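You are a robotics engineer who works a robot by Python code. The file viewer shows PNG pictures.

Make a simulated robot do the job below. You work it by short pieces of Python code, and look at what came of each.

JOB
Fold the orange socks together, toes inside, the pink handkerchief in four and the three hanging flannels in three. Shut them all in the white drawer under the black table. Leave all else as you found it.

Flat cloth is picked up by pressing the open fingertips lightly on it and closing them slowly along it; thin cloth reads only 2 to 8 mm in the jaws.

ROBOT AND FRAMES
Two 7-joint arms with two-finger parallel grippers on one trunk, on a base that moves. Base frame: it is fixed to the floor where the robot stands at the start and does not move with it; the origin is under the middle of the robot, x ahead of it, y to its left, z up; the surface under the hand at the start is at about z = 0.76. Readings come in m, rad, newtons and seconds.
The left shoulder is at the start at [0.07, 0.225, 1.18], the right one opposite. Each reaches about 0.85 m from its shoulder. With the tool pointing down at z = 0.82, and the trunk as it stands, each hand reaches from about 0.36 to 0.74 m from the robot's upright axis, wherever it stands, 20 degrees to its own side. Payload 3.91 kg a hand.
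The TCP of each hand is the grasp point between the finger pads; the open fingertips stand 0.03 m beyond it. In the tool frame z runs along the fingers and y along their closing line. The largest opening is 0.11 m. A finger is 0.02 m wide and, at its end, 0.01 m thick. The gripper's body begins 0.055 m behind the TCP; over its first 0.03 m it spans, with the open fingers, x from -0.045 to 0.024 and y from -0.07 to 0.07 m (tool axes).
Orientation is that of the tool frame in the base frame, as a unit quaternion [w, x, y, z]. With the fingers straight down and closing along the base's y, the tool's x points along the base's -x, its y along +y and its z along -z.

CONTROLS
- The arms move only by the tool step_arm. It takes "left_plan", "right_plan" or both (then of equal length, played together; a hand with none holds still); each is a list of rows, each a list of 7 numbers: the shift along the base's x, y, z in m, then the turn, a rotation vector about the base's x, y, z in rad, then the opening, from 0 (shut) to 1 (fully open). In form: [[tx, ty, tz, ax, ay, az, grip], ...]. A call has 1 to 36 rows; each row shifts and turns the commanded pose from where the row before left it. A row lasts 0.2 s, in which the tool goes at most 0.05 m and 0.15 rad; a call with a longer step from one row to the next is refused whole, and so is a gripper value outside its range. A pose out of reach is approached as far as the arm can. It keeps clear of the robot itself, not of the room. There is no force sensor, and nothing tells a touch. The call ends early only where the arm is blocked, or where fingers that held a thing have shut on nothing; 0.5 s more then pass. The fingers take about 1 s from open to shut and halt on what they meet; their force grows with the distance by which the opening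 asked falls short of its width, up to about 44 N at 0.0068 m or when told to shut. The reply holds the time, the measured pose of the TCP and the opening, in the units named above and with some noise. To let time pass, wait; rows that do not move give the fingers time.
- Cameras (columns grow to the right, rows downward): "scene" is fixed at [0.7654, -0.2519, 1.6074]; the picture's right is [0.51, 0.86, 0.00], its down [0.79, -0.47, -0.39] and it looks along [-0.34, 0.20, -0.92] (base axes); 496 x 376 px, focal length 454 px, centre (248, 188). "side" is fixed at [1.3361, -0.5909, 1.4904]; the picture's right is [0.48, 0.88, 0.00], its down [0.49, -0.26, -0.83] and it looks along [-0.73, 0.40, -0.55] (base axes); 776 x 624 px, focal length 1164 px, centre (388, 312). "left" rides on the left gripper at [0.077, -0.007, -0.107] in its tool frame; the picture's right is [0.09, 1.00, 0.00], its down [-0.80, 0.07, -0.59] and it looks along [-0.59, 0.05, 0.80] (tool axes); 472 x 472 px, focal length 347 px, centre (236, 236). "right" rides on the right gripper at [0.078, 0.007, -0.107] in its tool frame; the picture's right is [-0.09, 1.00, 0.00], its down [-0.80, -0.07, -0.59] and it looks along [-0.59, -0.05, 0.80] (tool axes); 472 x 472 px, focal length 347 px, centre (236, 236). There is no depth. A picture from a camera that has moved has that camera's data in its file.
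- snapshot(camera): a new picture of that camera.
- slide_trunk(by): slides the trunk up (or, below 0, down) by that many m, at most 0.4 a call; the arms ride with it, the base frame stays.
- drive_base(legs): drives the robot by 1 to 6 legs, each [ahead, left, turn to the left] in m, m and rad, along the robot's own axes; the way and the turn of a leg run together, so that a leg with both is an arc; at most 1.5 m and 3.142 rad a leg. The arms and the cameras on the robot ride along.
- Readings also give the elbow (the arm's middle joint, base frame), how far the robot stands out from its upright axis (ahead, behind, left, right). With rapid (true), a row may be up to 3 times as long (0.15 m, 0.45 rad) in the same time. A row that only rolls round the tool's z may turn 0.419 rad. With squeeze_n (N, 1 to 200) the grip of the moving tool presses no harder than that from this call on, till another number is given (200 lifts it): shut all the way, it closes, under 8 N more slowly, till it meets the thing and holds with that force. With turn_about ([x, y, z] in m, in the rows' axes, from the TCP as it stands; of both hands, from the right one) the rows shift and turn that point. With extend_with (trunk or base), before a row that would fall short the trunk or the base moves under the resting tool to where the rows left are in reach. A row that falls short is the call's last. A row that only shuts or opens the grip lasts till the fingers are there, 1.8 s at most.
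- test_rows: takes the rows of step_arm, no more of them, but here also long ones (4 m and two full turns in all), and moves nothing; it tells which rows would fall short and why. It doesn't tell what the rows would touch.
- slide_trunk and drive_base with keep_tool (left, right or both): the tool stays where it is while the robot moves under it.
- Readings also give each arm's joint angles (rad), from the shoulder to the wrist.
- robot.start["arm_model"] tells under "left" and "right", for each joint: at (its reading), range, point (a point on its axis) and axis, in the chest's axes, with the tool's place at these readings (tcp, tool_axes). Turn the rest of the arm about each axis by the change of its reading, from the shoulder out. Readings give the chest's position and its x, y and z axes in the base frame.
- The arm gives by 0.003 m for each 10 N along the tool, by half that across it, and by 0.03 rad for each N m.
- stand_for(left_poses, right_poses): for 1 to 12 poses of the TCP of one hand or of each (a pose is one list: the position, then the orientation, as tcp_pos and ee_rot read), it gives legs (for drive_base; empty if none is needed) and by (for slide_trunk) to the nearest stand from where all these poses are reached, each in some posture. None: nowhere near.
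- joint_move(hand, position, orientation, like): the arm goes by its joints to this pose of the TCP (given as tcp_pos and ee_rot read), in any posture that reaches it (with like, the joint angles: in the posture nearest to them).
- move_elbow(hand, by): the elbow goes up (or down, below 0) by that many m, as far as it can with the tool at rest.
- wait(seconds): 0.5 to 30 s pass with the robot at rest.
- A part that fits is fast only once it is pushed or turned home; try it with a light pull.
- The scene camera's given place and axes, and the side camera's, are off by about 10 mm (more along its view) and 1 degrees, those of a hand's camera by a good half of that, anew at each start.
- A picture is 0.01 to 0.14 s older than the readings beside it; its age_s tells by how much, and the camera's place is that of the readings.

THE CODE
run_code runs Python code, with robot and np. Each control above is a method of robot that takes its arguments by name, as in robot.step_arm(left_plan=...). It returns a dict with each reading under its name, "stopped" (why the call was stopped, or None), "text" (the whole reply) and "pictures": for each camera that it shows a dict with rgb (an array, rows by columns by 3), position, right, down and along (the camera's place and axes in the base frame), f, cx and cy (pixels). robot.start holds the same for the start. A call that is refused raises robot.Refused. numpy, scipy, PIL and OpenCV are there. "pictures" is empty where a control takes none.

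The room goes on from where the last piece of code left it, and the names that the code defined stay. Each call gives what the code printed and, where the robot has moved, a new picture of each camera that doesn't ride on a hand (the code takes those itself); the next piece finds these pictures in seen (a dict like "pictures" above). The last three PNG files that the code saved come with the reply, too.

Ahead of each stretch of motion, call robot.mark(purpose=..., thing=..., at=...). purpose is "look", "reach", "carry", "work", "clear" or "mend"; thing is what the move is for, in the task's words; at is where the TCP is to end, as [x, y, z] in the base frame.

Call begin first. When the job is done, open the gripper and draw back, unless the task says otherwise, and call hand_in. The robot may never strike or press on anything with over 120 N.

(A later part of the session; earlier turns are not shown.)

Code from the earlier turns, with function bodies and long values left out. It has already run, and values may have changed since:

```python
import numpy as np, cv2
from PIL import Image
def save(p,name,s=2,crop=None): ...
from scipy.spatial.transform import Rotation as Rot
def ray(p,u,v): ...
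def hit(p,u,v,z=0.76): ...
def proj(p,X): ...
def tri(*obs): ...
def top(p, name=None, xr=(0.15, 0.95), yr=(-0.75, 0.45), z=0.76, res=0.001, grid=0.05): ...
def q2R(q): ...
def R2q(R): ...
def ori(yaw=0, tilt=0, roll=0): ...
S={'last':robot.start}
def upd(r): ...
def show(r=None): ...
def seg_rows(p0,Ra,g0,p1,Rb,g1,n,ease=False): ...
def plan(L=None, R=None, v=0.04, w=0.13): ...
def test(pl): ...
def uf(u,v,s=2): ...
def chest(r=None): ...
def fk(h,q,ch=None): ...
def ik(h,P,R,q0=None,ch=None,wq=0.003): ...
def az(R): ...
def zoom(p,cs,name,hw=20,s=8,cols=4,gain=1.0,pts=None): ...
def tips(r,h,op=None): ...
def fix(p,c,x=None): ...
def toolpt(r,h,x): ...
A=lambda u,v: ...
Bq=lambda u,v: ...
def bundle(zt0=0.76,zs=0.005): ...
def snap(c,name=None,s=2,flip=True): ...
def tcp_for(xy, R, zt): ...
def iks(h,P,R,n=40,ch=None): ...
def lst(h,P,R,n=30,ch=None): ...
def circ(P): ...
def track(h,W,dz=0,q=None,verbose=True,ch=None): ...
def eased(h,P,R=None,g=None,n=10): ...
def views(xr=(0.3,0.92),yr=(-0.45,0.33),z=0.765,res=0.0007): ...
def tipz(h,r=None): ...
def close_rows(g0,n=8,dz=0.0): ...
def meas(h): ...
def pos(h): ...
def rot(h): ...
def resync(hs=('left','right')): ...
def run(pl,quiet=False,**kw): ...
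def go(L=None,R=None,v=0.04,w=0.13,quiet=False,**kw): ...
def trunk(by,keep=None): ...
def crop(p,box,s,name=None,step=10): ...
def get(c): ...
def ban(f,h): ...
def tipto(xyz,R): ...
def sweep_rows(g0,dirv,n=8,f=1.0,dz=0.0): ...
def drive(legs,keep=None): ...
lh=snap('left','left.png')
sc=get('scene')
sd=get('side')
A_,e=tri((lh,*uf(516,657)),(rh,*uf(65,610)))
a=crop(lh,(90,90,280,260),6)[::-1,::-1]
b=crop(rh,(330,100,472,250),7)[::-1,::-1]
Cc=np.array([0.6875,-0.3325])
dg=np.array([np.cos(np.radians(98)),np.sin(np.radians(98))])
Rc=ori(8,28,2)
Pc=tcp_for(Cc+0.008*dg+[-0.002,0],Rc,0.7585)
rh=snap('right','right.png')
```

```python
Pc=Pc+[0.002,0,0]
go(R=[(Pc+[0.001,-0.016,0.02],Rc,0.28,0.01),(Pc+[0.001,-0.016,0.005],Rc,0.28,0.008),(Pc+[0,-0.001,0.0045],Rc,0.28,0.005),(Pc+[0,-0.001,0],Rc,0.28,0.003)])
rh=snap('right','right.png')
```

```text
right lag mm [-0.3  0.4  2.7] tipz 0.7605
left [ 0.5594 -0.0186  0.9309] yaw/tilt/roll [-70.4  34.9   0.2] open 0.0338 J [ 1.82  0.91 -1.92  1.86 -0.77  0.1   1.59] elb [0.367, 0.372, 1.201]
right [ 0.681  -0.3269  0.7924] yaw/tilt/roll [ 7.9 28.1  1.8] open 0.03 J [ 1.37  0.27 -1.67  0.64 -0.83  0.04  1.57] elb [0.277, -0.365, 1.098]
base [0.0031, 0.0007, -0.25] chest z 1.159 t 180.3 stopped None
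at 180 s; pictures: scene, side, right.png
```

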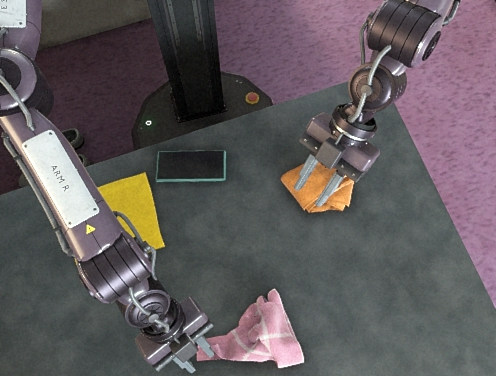

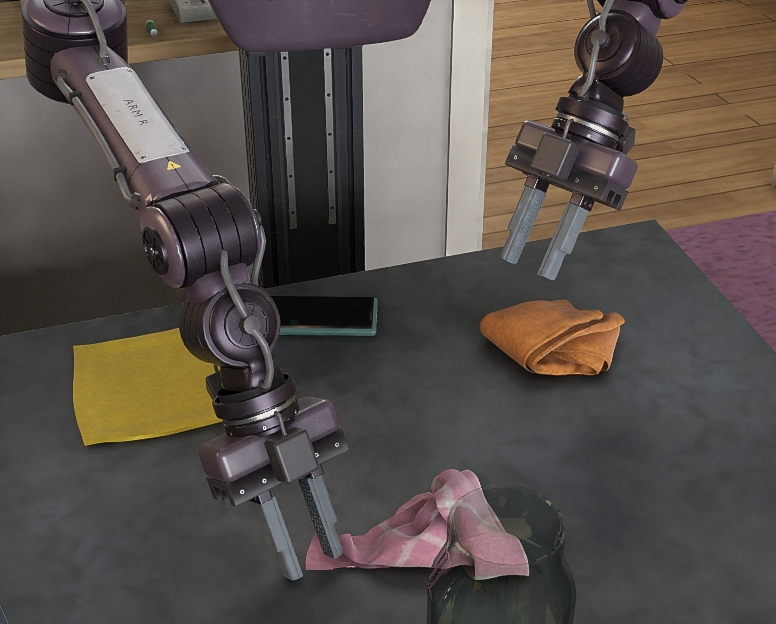

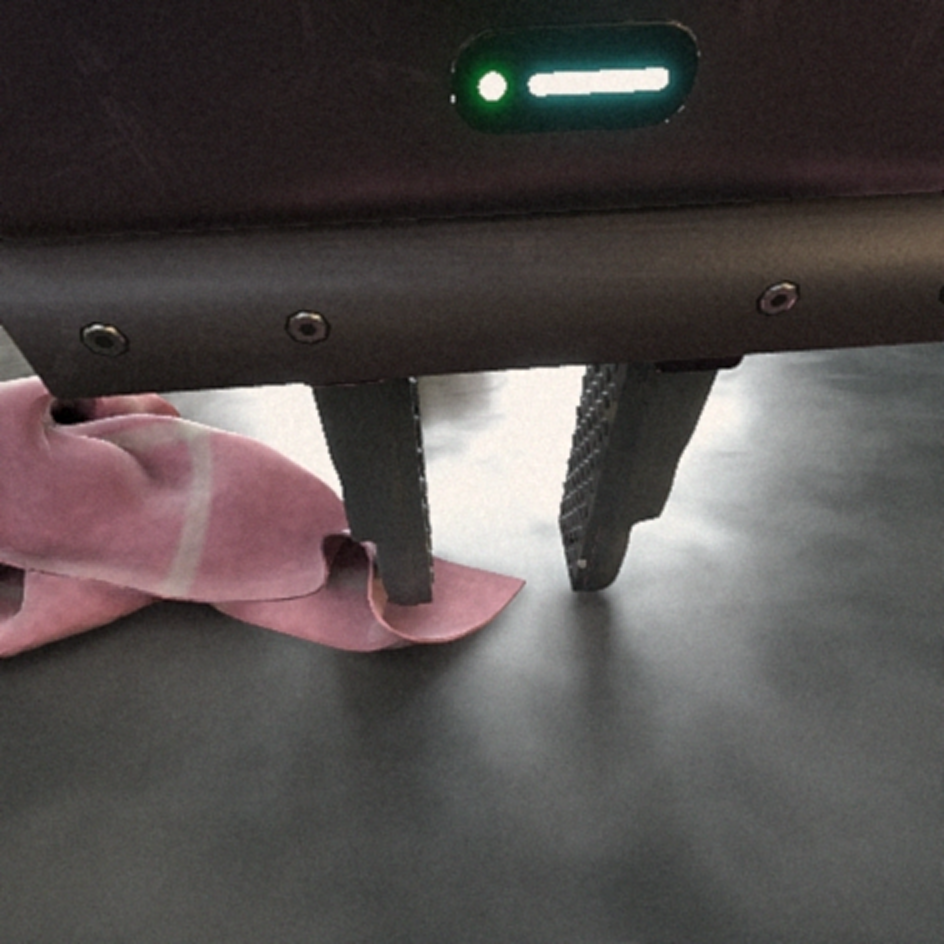

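```python
run({'right_plan':close_rows(0.28,7,0.0008)})
robot.mark(purpose='carry',thing='pink handkerchief',at=[0.6,-0.25,1.2])
go(R=[(pos('right')+[-0.01,0.01,0.06],None,0,0.015)])
rh=snap('right','right.png')
```

```text
right lag mm [-0.4  0.7  2.3] tipz 0.7614
left [ 0.5597 -0.0184  0.9307] yaw/tilt/roll [-70.4  34.9   0.2] open 0.0338 J [ 1.82  0.91 -1.92  1.86 -0.77  0.1   1.59] elb [0.367, 0.372, 1.201]
right [ 0.6809 -0.3266  0.7928] yaw/tilt/roll [ 7.9 28.3  1.8] open 0.0015 J [ 1.37  0.28 -1.67  0.65 -0.83  0.03  1.57] elb [0.276, -0.366, 1.098]
base [0.0031, 0.0007, -0.25] chest z 1.1589 t 183.8 stopped None
right lag mm [-1.5  0.2 -0.8] tipz 0.8183
left [ 0.5598 -0.0188  0.9306] yaw/tilt/roll [-70.4  34.8   0.2] open 0.0338 J [ 1.82  0.91 -1.92  1.86 -0.77  0.1   1.59] elb [0.367, 0.372, 1.201]
right [ 0.6698 -0.3171  0.8497] yaw/tilt/roll [ 8.  28.1  1.7] open 0.0015 J [ 1.46  0.38 -1.64  0.88 -0.93 -0.03  1.67] elb [0.265, -0.396, 1.128]
base [0.0031, 0.0007, -0.25] chest z 1.1597 t 185.2 stopped None
at 185 s; pictures: scene, side, right.png
```

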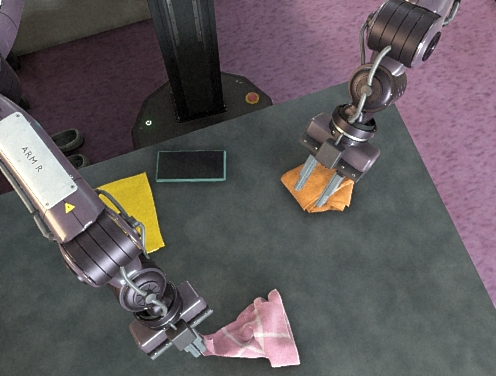

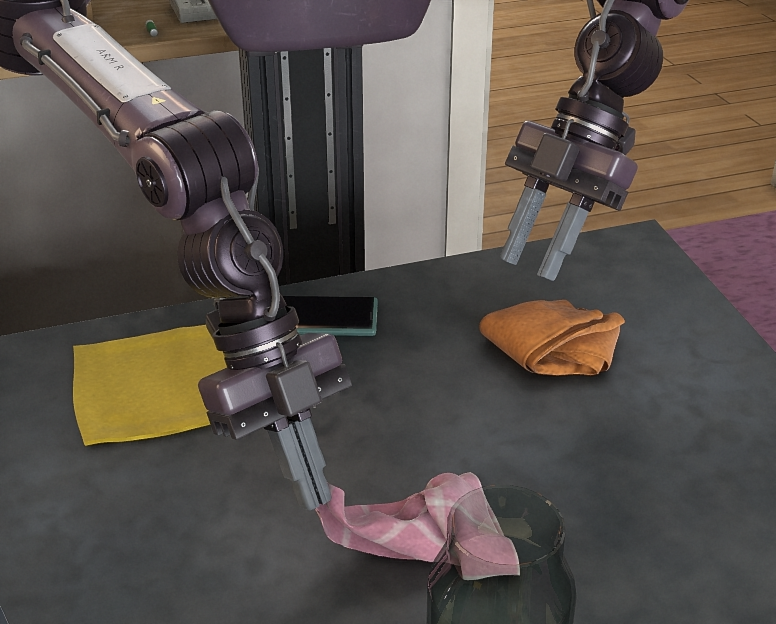

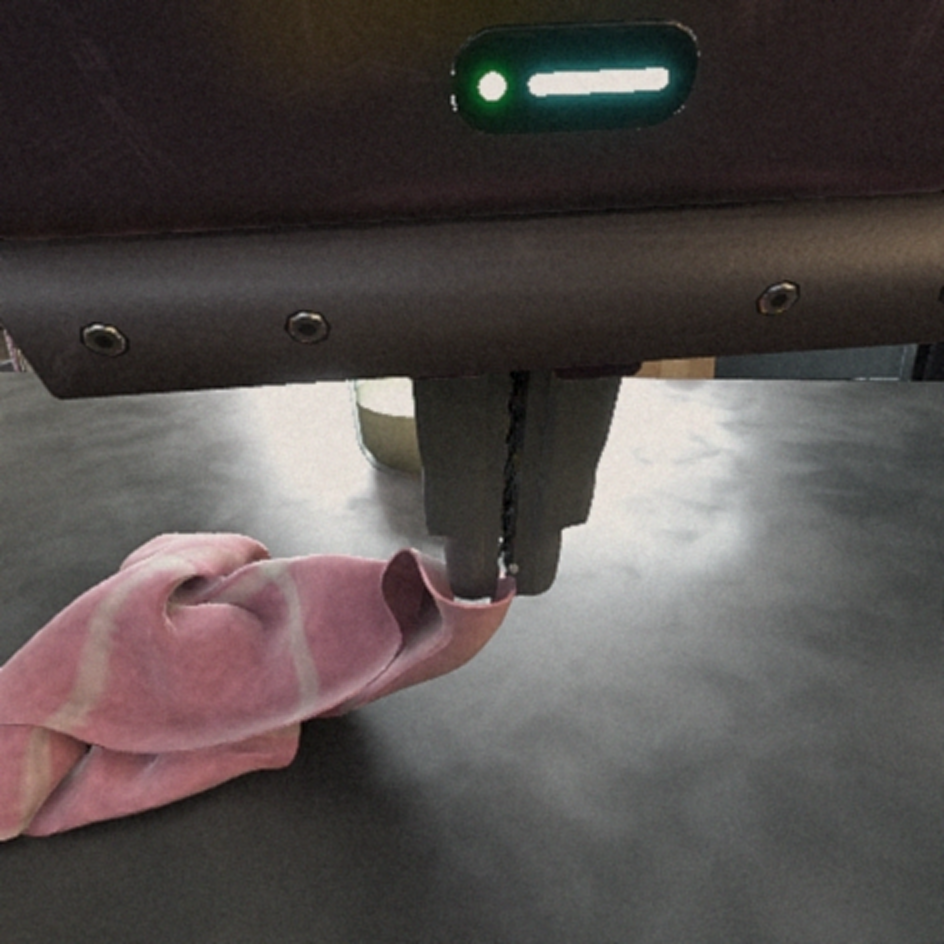

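```python
go(R=[([0.655,-0.27,0.92],None,0),([0.62,-0.25,1.0],ori(8,24,0),0)],v=0.025,quiet=True)
trunk(0.2,'left')
lh=snap('left','left.png')
```

```text
left [ 0.5598 -0.0194  0.9298] yaw/tilt/roll [-70.4  34.8   0.1] open 0.0338 J [ 1.41  0.74 -2.07  1.57 -0.36 -0.01  1.37] elb [0.391, 0.33, 1.313]
right [ 0.6187 -0.25    1.1981] yaw/tilt/roll [ 8.2 24.   0. ] open 0.0015 J [ 1.73  0.41 -1.56  1.22 -1.31 -0.06  1.99] elb [0.258, -0.402, 1.406]
base [0.0031, 0.0007, -0.25] chest z 1.3593 t 191.1 stopped None
at 192 s; pictures: scene, side, left.png
```

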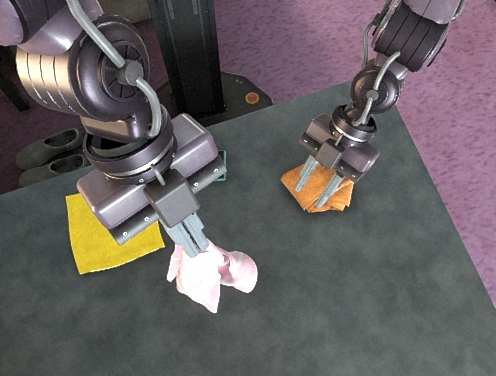

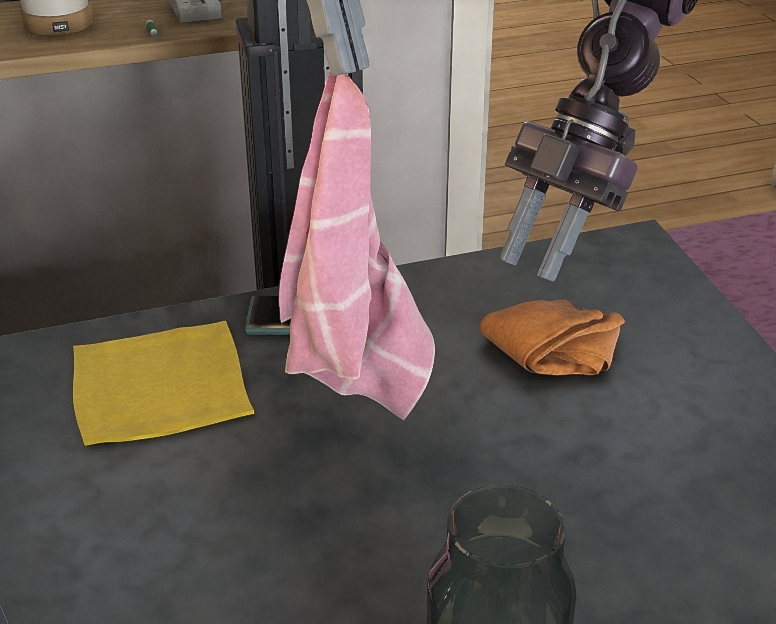

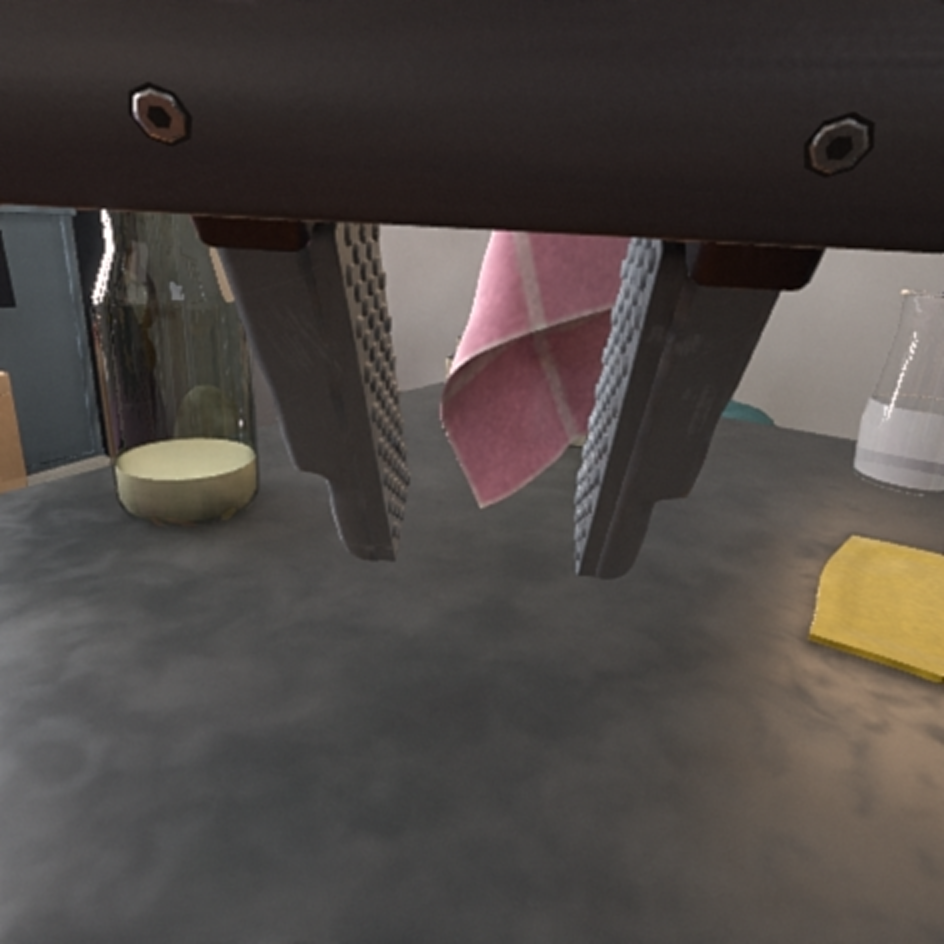

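```python
sc=get('scene');sd=get('side');crop(sd,(250,50,470,440),2.8,'z1.png',20);
im=crop(sc,(150,220,280,330),8);im=(255*(im/255.)**2).astype(np.uint8);Image.fromarray(im).save('z2.png')
print('bottom',tri((sd,404,419),(lh,*uf(483,507))))
print('tip',tips(S['last'],'right').mean(0))
for uv in [(360,378),(281,322),(287,373),(343,394)]:
    o_,d_=ray(sd,*uv)
    print(uv,[(np.round(o_+d_*(z-o_[2])/d_[2],3).tolist(),proj(sc,o_+d_*(z-o_[2])/d_[2]).round(0).tolist()) for z in (0.88,0.91,0.94)])
```

```text
bottom (array([ 0.63536743, -0.20400757,  0.83619184]), [array([1.1, 0.9]), array([-1.2,  0.6])])
tip [ 0.63075229 -0.24825316  1.17068302]
(360, 378) [([0.613, -0.237, 0.88], [218.0, 283.0]), ([0.649, -0.255, 0.91], [217.0, 305.0]), ([0.684, -0.272, 0.94], [217.0, 330.0])]
(281, 322) [([0.502, -0.264, 0.88], [173.0, 234.0]), ([0.543, -0.28, 0.91], [172.0, 254.0]), ([0.584, -0.296, 0.94], [171.0, 278.0])]
(287, 373) [([0.577, -0.291, 0.88], [178.0, 280.0]), ([0.614, -0.305, 0.91], [177.0, 302.0]), ([0.652, -0.32, 0.94], [177.0, 327.0])]
(343, 394) [([0.627, -0.26, 0.88], [209.0, 298.0]), ([0.662, -0.276, 0.91], [208.0, 320.0]), ([0.697, -0.293, 0.94], [208.0, 345.0])]
at 195 s; pictures: z1.png, z2.png
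```

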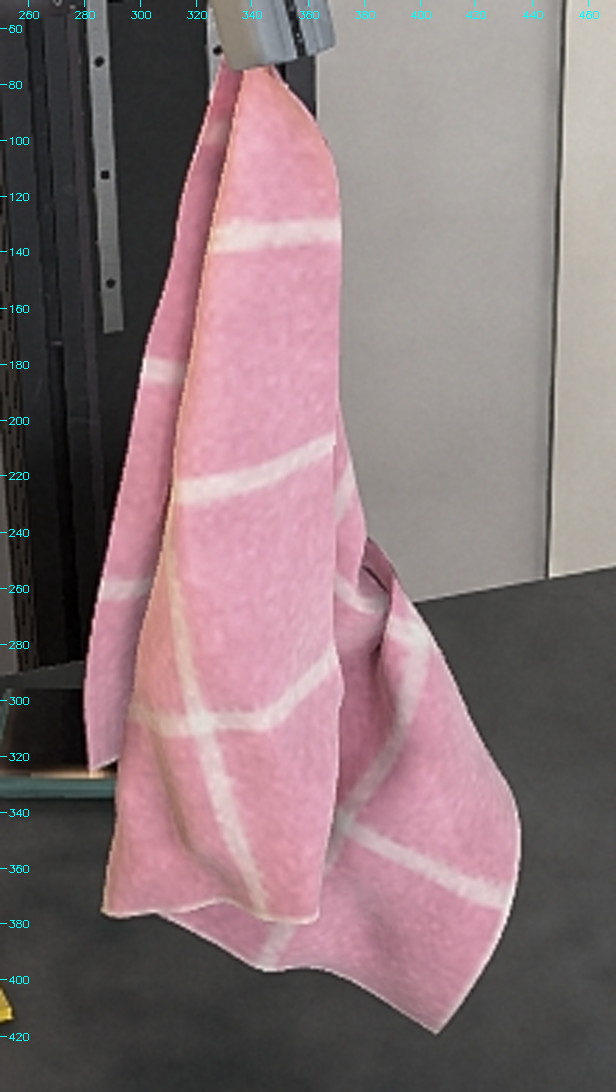

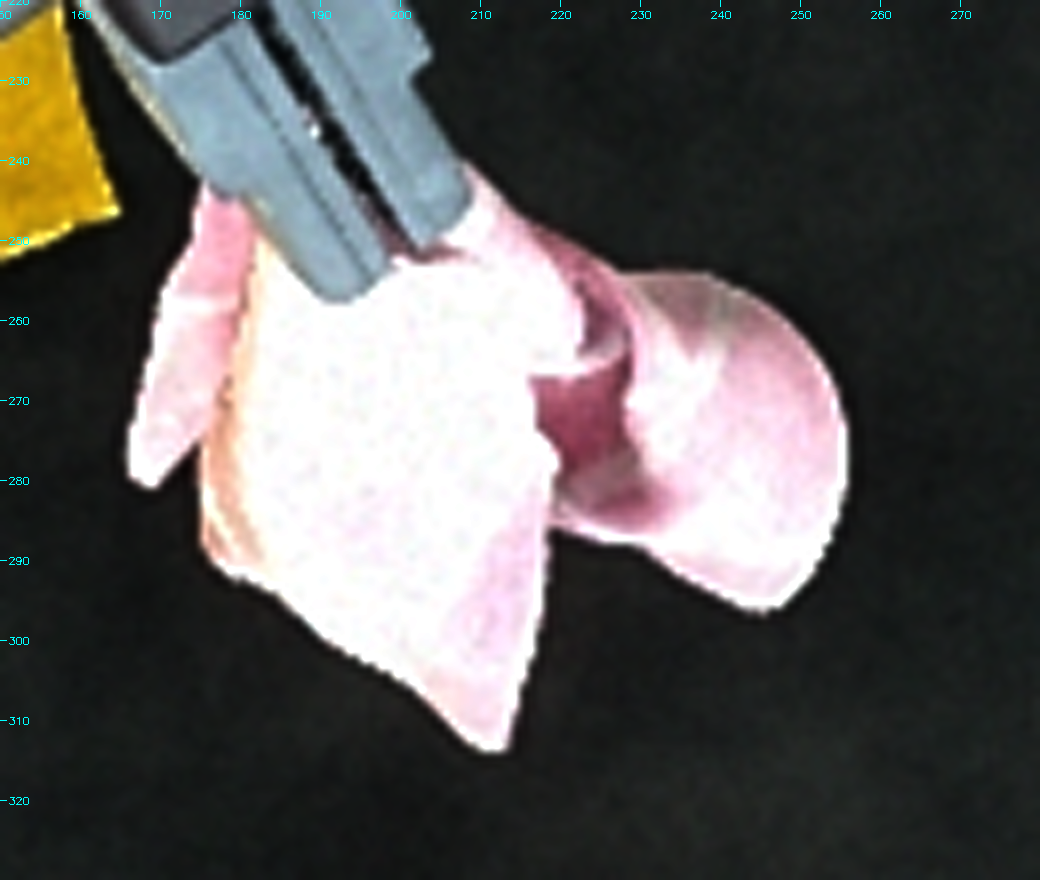

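```python
print(tri((sd,363,378),(sc,212,314)),tri((sd,287,375),(sc,177,291)))
Rh=ori(80,10,-18)
print(Rh.apply([0,0,1]),rot('right').apply([0,0,1]))
go(R=[(tipto((0.585,-0.215,1.17),Rh),Rh,0)],L=[([0.56,-0.04,0.965],ori(-77,55),0.3)],w=0.1)
lh=snap('left','left.png');sc=get('scene');sd=get('side');crop(sd,(250,20,480,420),2.6,'z1.png',20);
im=crop(sc,(150,170,300,310),7);im=(255*(im/255.)**2).astype(np.uint8);Image.fromarray(im).save('z2.png')
```

```text
(array([ 0.66078901, -0.26321636,  0.92158125]), [array([-6.2, -0.5]), array([3.4, 0. ])]) (array([ 0.59516203, -0.29877621,  0.89286738]), [array([-0.8, -0.1]), array([ 0.4, -0. ])])
[ 0.33300019  0.10898001 -0.93660783] [ 0.40174304  0.05822797 -0.91389936]
left lag mm [-1.  -0.9  0.5] tipz 0.9402
right lag mm [-0.2 -0.2  1.2] tipz 1.1662
left [ 0.559  -0.0409  0.9655] yaw/tilt/roll [-76.9  55.2   0. ] open 0.0338 J [ 1.3   0.85 -2.    1.58 -0.04  0.2   1.19] elb [0.371, 0.358, 1.294]
right [ 0.5748 -0.2185  1.1993] yaw/tilt/roll [ 80.1  10.  -17.9] open 0.0015 J [ 1.9   0.45 -1.77  1.43 -1.22  0.14  0.98] elb [0.243, -0.409, 1.445]
base [0.0031, 0.0007, -0.25] chest z 1.3595 t 199.9 stopped None
at 200 s; pictures: scene, side, left.png, z1.png, z2.png
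```

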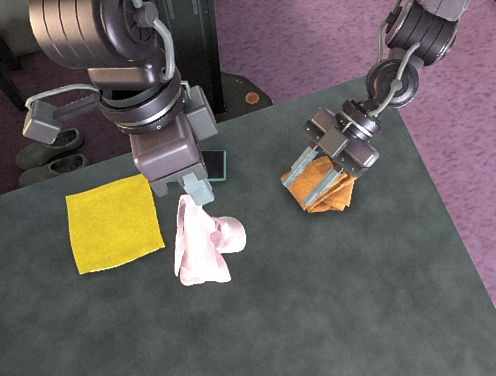

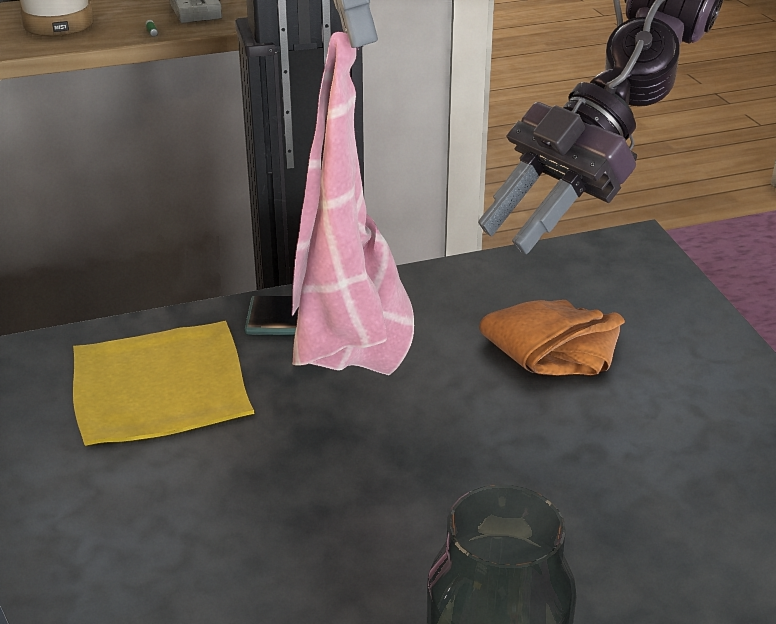

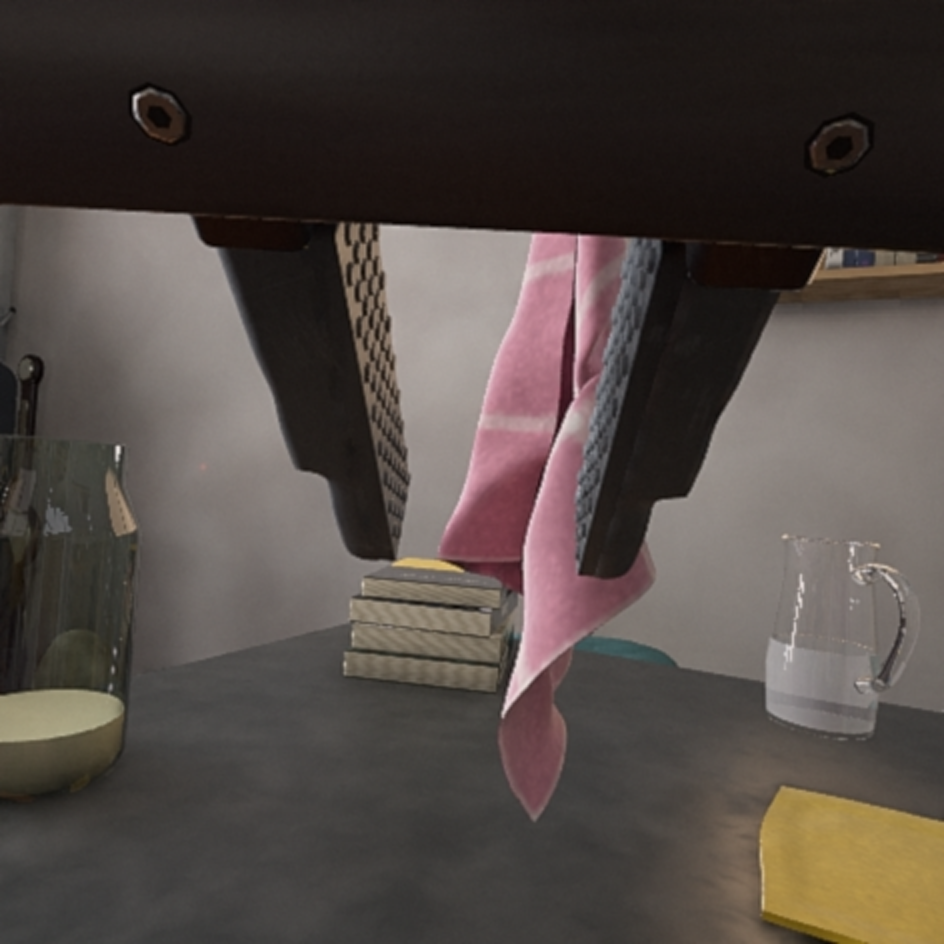

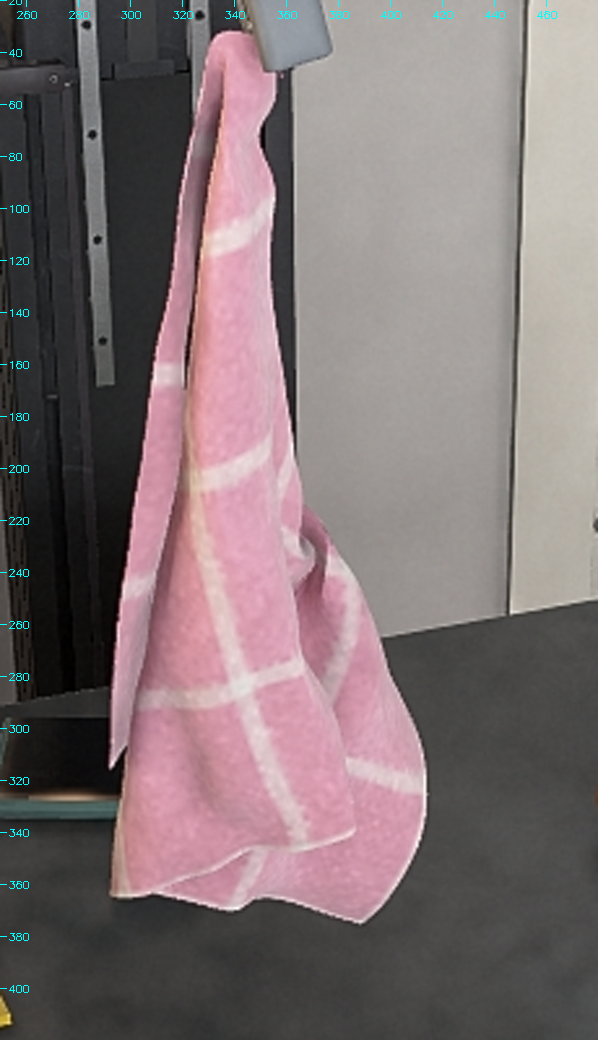

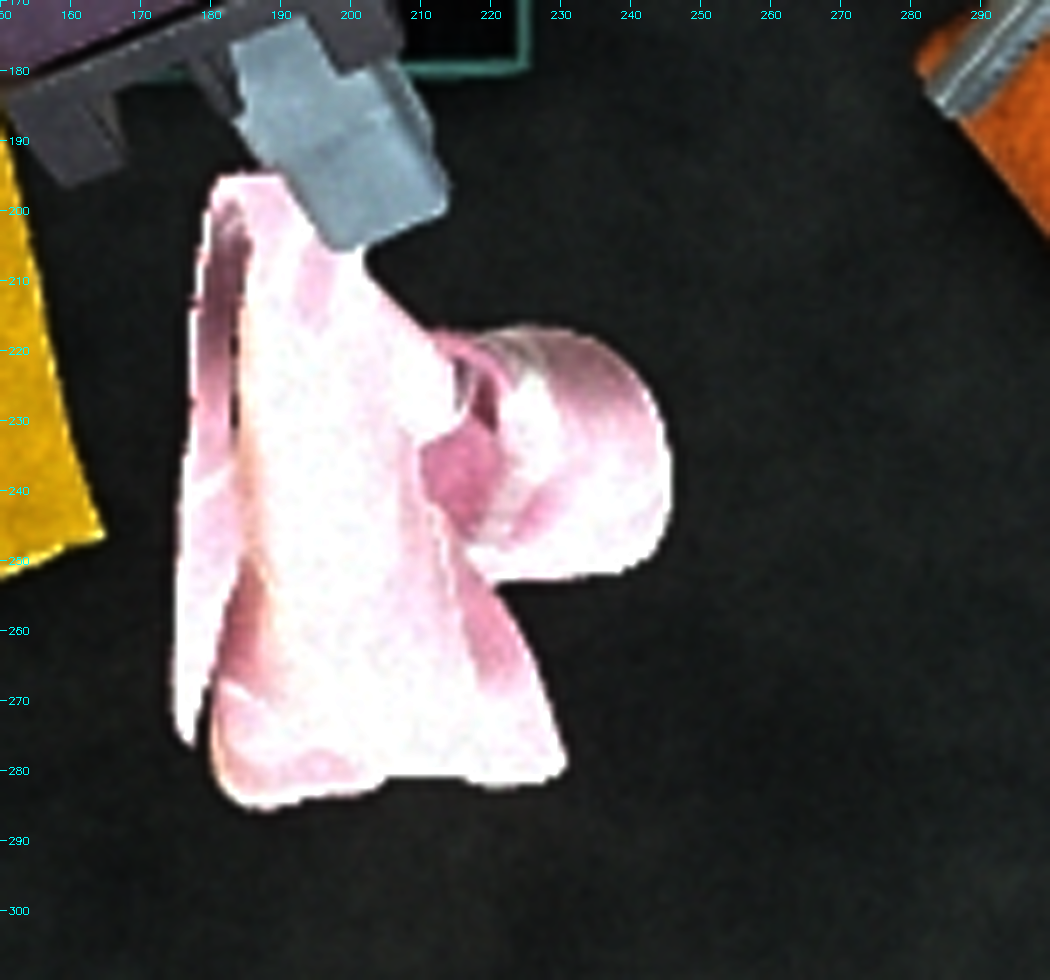

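```python
E,e=tri((sd,386,338),(sc,231,279),(lh,*uf(440,555)));print(E,e)
E2,e=tri((sd,365,343),(sc,217,282));print(E2,e)
E3,e=tri((sd,366,276),(lh,*uf(483,422)));print(E3,e)
Re=ori(-98,68);za=Re.apply([0,0,1]);print(za)
wd=(E2-E);wd[2]=0;wd/=np.linalg.norm(wd);print(np.degrees(np.arctan2(wd[1],wd[0])))
tipE=E+wd*0.022+[0,0,0.010]
robot.mark(purpose='reach',thing='pink handkerchief corner',at=[float(x) for x in tipto(tipE,Re)])
go(L=[(tipto(tipE-0.055*za,Re),Re,0.4)])
lh=snap('left','left.png')
```

```text
[ 0.62651884 -0.21806552  0.92435597] [array([0.4, 0.3]), array([-0.3, -0.2]), array([0.3, 0.2])]
[ 0.62075121 -0.23722401  0.92231775] [array([-1.8, -0.1]), array([1., 0.])]
[ 0.61474032 -0.23079145  0.98415914] [array([-0. , -0.1]), array([ 0., -0.])]
[-0.12903905 -0.91816057 -0.37460659]
-106.75432133924757
left lag mm [-0.1 -1.1  0.5] tipz 0.9461
left [ 0.631  -0.1622  0.9667] yaw/tilt/roll [-97.2  68.   -0.3] open 0.0441 J [ 1.15  0.23 -1.88  0.6   0.01  0.94  1.14] elb [0.395, 0.184, 1.233]
right [ 0.5746 -0.2193  1.1991] yaw/tilt/roll [ 80.1  10.  -17.9] open 0.0015 J [ 1.9   0.45 -1.77  1.43 -1.22  0.14  0.98] elb [0.243, -0.409, 1.445]
base [0.0031, 0.0007, -0.25] chest z 1.3595 t 202.4 stopped None
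at 203 s; pictures: scene, side, left.png
```

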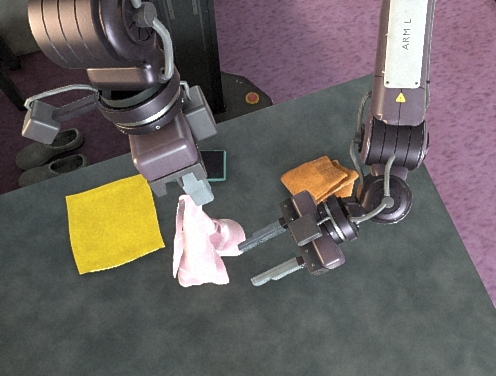

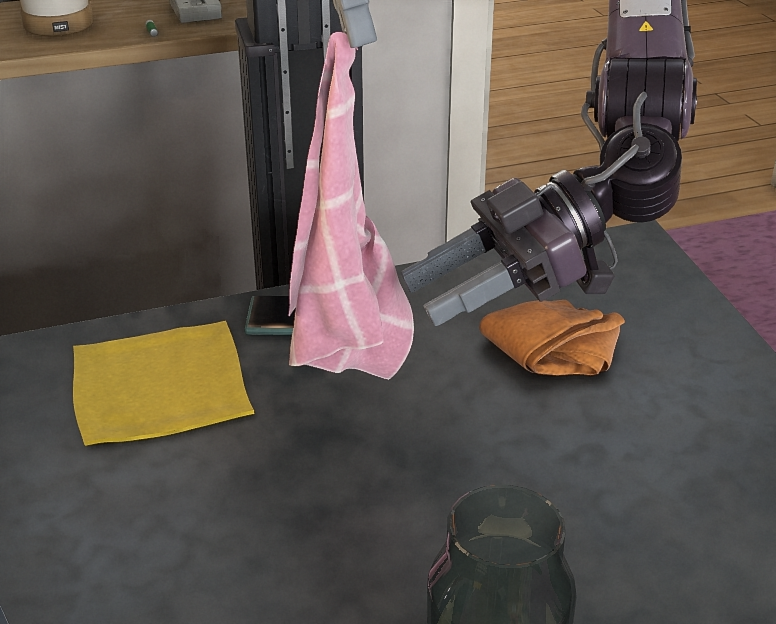

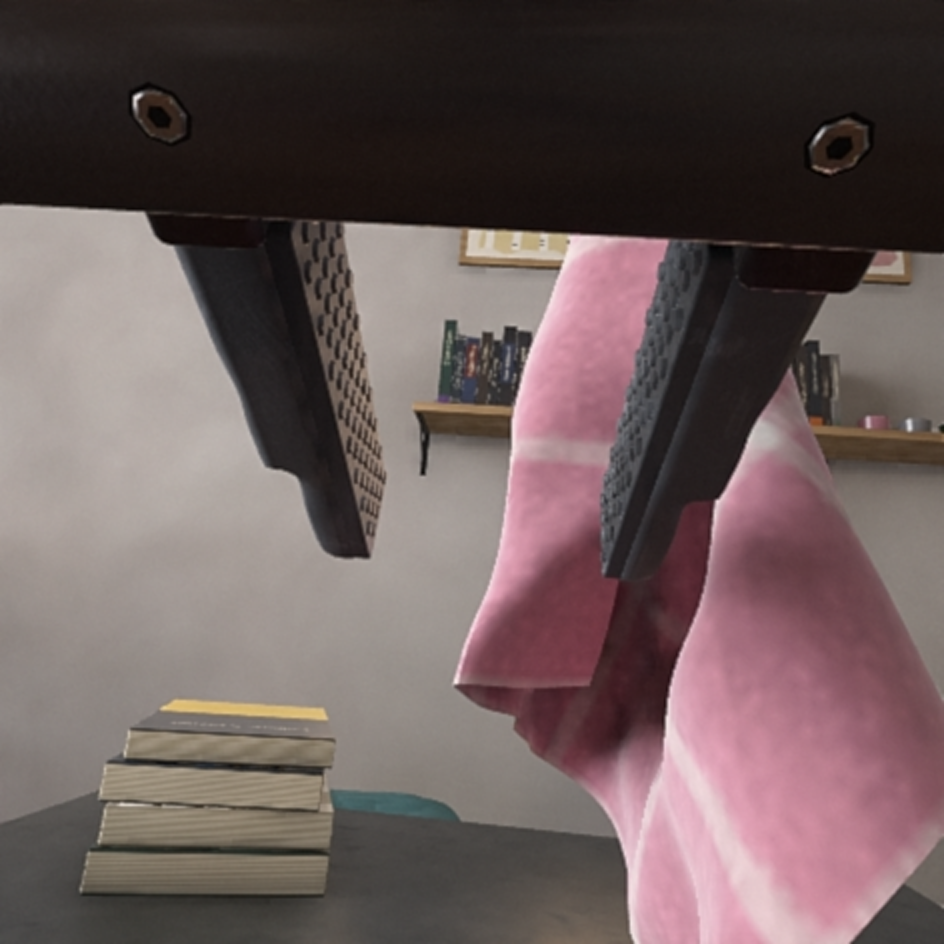

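```python
sc=get('scene');sd=get('side');lh=snap('left','left.png')
im=crop(sc,(160,190,270,300),9);im=(255*(im/255.)**3).astype(np.uint8)
def epi(p,u,v,q,ts):
    o_,d_=ray(p,u,v);return [(o_+t*d_,proj(q,o_+t*d_)) for t in ts]
for X,uv in epi(lh,*uf(590,686),sc,np.arange(0.12,0.21,0.01)):
    print(X.round(3),uv.round(1),proj(sd,X).round(0));cv2.circle(im,(int((uv[0]-160)*9),int((uv[1]-190)*9)),3,(0,255,0),-1)
Image.fromarray(im).save('z2.png');crop(sd,(280,180,440,390),5,'z1.png',20);
```

```text
[ 0.61  -0.177  0.927] [248.5 256.1] [419. 314.]
[ 0.607 -0.187  0.926] [242.  257.9] [407. 316.]
[ 0.604 -0.197  0.926] [235.4 259.7] [396. 318.]
[ 0.602 -0.208  0.925] [228.8 261.5] [384. 320.]
[ 0.599 -0.218  0.925] [222.2 263.3] [372. 322.]
[ 0.596 -0.228  0.924] [215.6 265.1] [360. 324.]
[ 0.594 -0.238  0.924] [208.9 266.9] [348. 326.]
[ 0.591 -0.249  0.923] [202.3 268.7] [336. 328.]
[ 0.588 -0.259  0.923] [195.7 270.6] [324. 330.]
at 203 s; pictures: left.png, z2.png, z1.png
```

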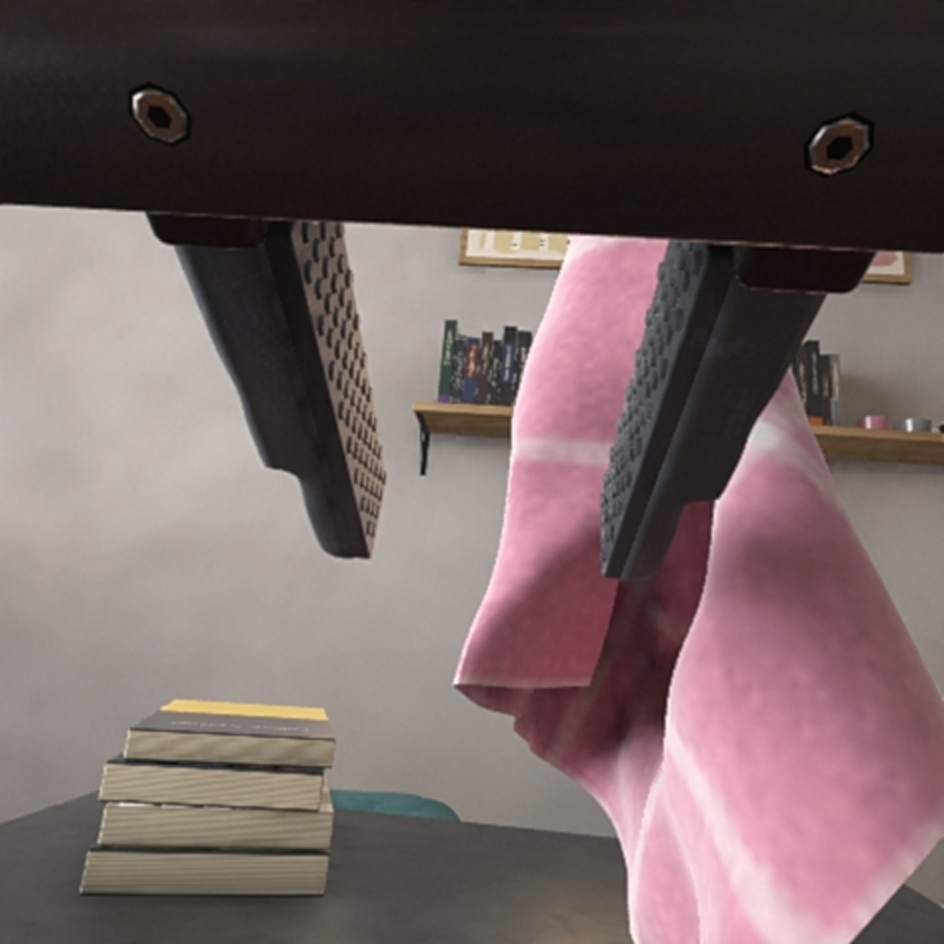

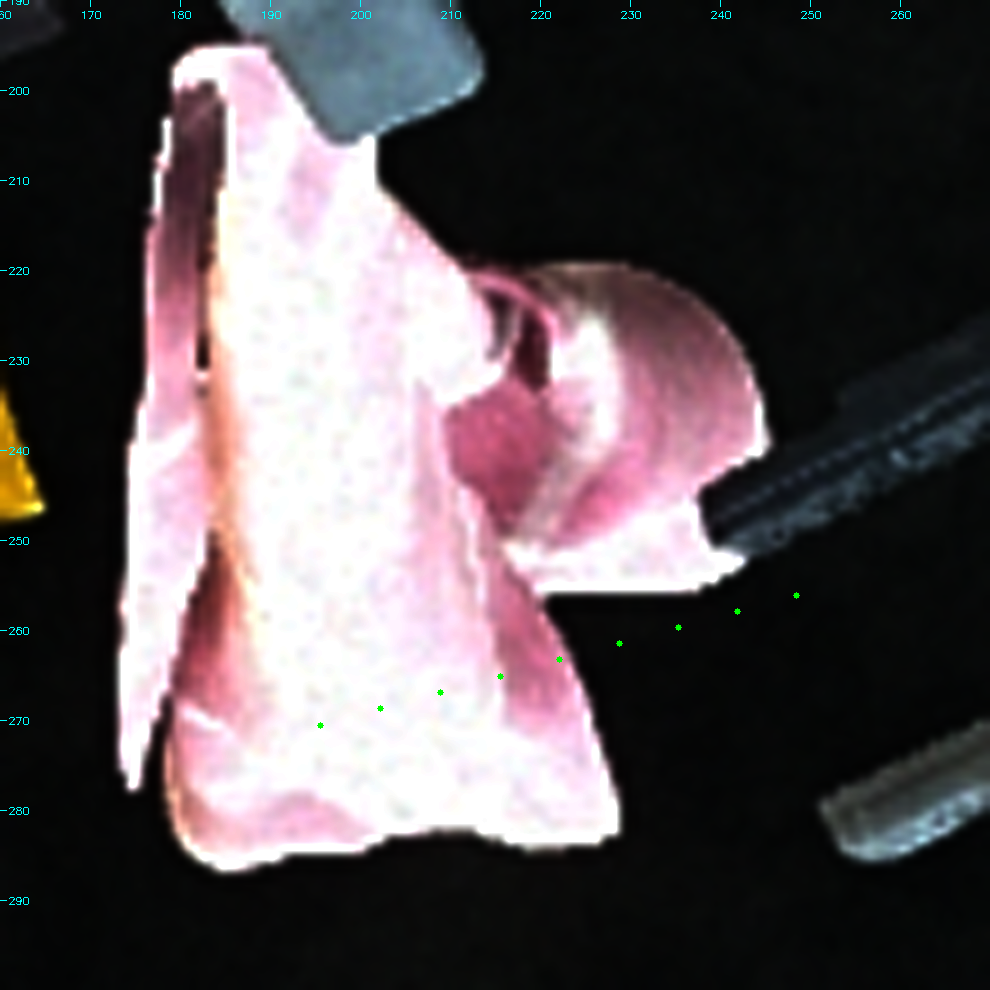

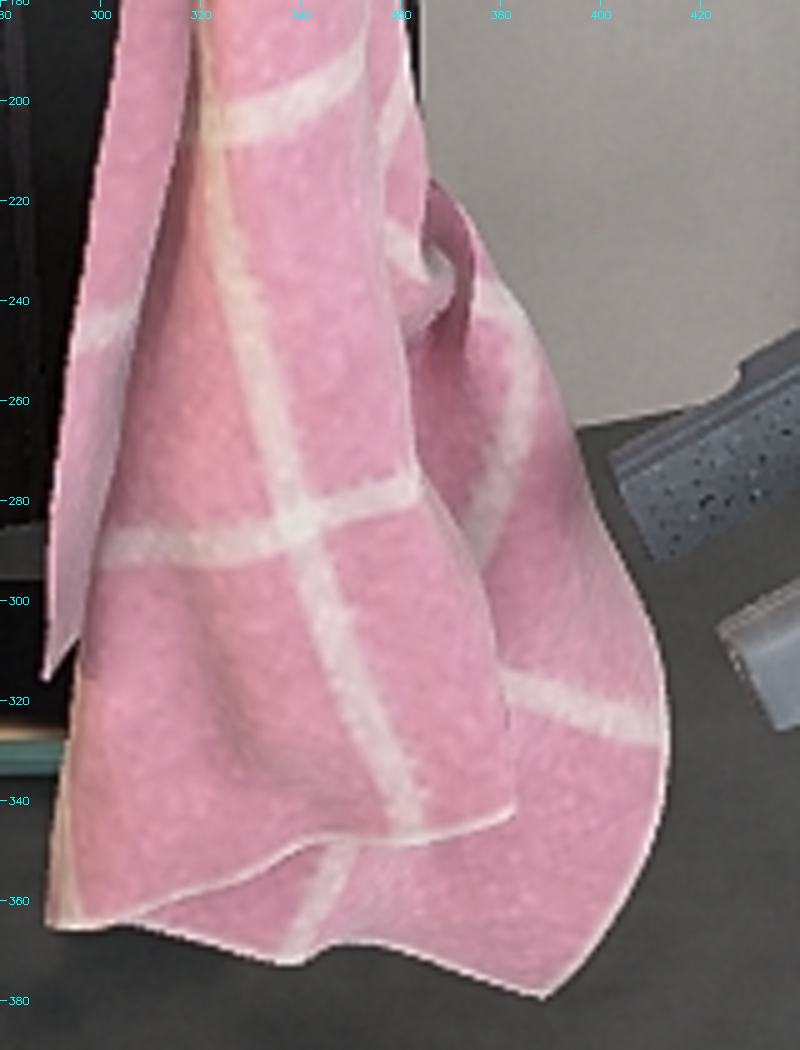

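```python
print('A',tri((sd,289,316),(sc,174.5,277.5)),'fold2',tri((sd,289,364),(sc,182,285)))
tp=pos('right')+rot('right').apply([0,0,0.03])
Rh2=rot('right')*Rot.from_euler('z',-150,degrees=True)
Rm=rot('right')*Rot.from_euler('z',-30,degrees=True)
pL=pos('left')-0.04*za
go(R=[(tipto(tp,Rm),Rm,0),(tipto(tp,Rh2),Rh2,0)],L=[(pL,None,0.3),(pL+[-0.01,0,0],ori(-85,68),0.3)],w=0.13)
sc=get('scene');sd=get('side');lh=snap('left','left.png')
im=crop(sc,(150,170,300,310),7);im=(255*(im/255.)**3).astype(np.uint8);Image.fromarray(im).save('z2.png');crop(sd,(250,20,480,420),2.6,'z1.png',20);
```

```text
A (array([ 0.58813862, -0.2906901 ,  0.94727083]), [array([-0.5, -0.1]), array([0.3, 0. ])]) fold2 (array([ 0.59008266, -0.29057775,  0.8979421 ]), [array([3.3, 0.4]), array([-1.8,  0. ])])
left lag mm [-0.9 -0.   0.3] tipz 0.9609
right lag mm [-0.4 -0.7  1.1] tipz 1.1662
left [ 0.6254 -0.1244  0.9815] yaw/tilt/roll [-84.6  68.   -0.5] open 0.0319 J [ 1.19  0.52 -1.89  1.07  0.09  0.57  1.23] elb [0.396, 0.269, 1.254]
right [ 0.5746 -0.219   1.1992] yaw/tilt/roll [-129.8  -17.4   10.3] open 0.0015 J [ 2.18  0.35 -2.21  1.51 -0.87  0.39 -1.42] elb [0.227, -0.379, 1.514]
base [0.0031, 0.0007, -0.25] chest z 1.3591 t 207.4 stopped None
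at 209 s; pictures: scene, side, left.png, z2.png, z1.png
```

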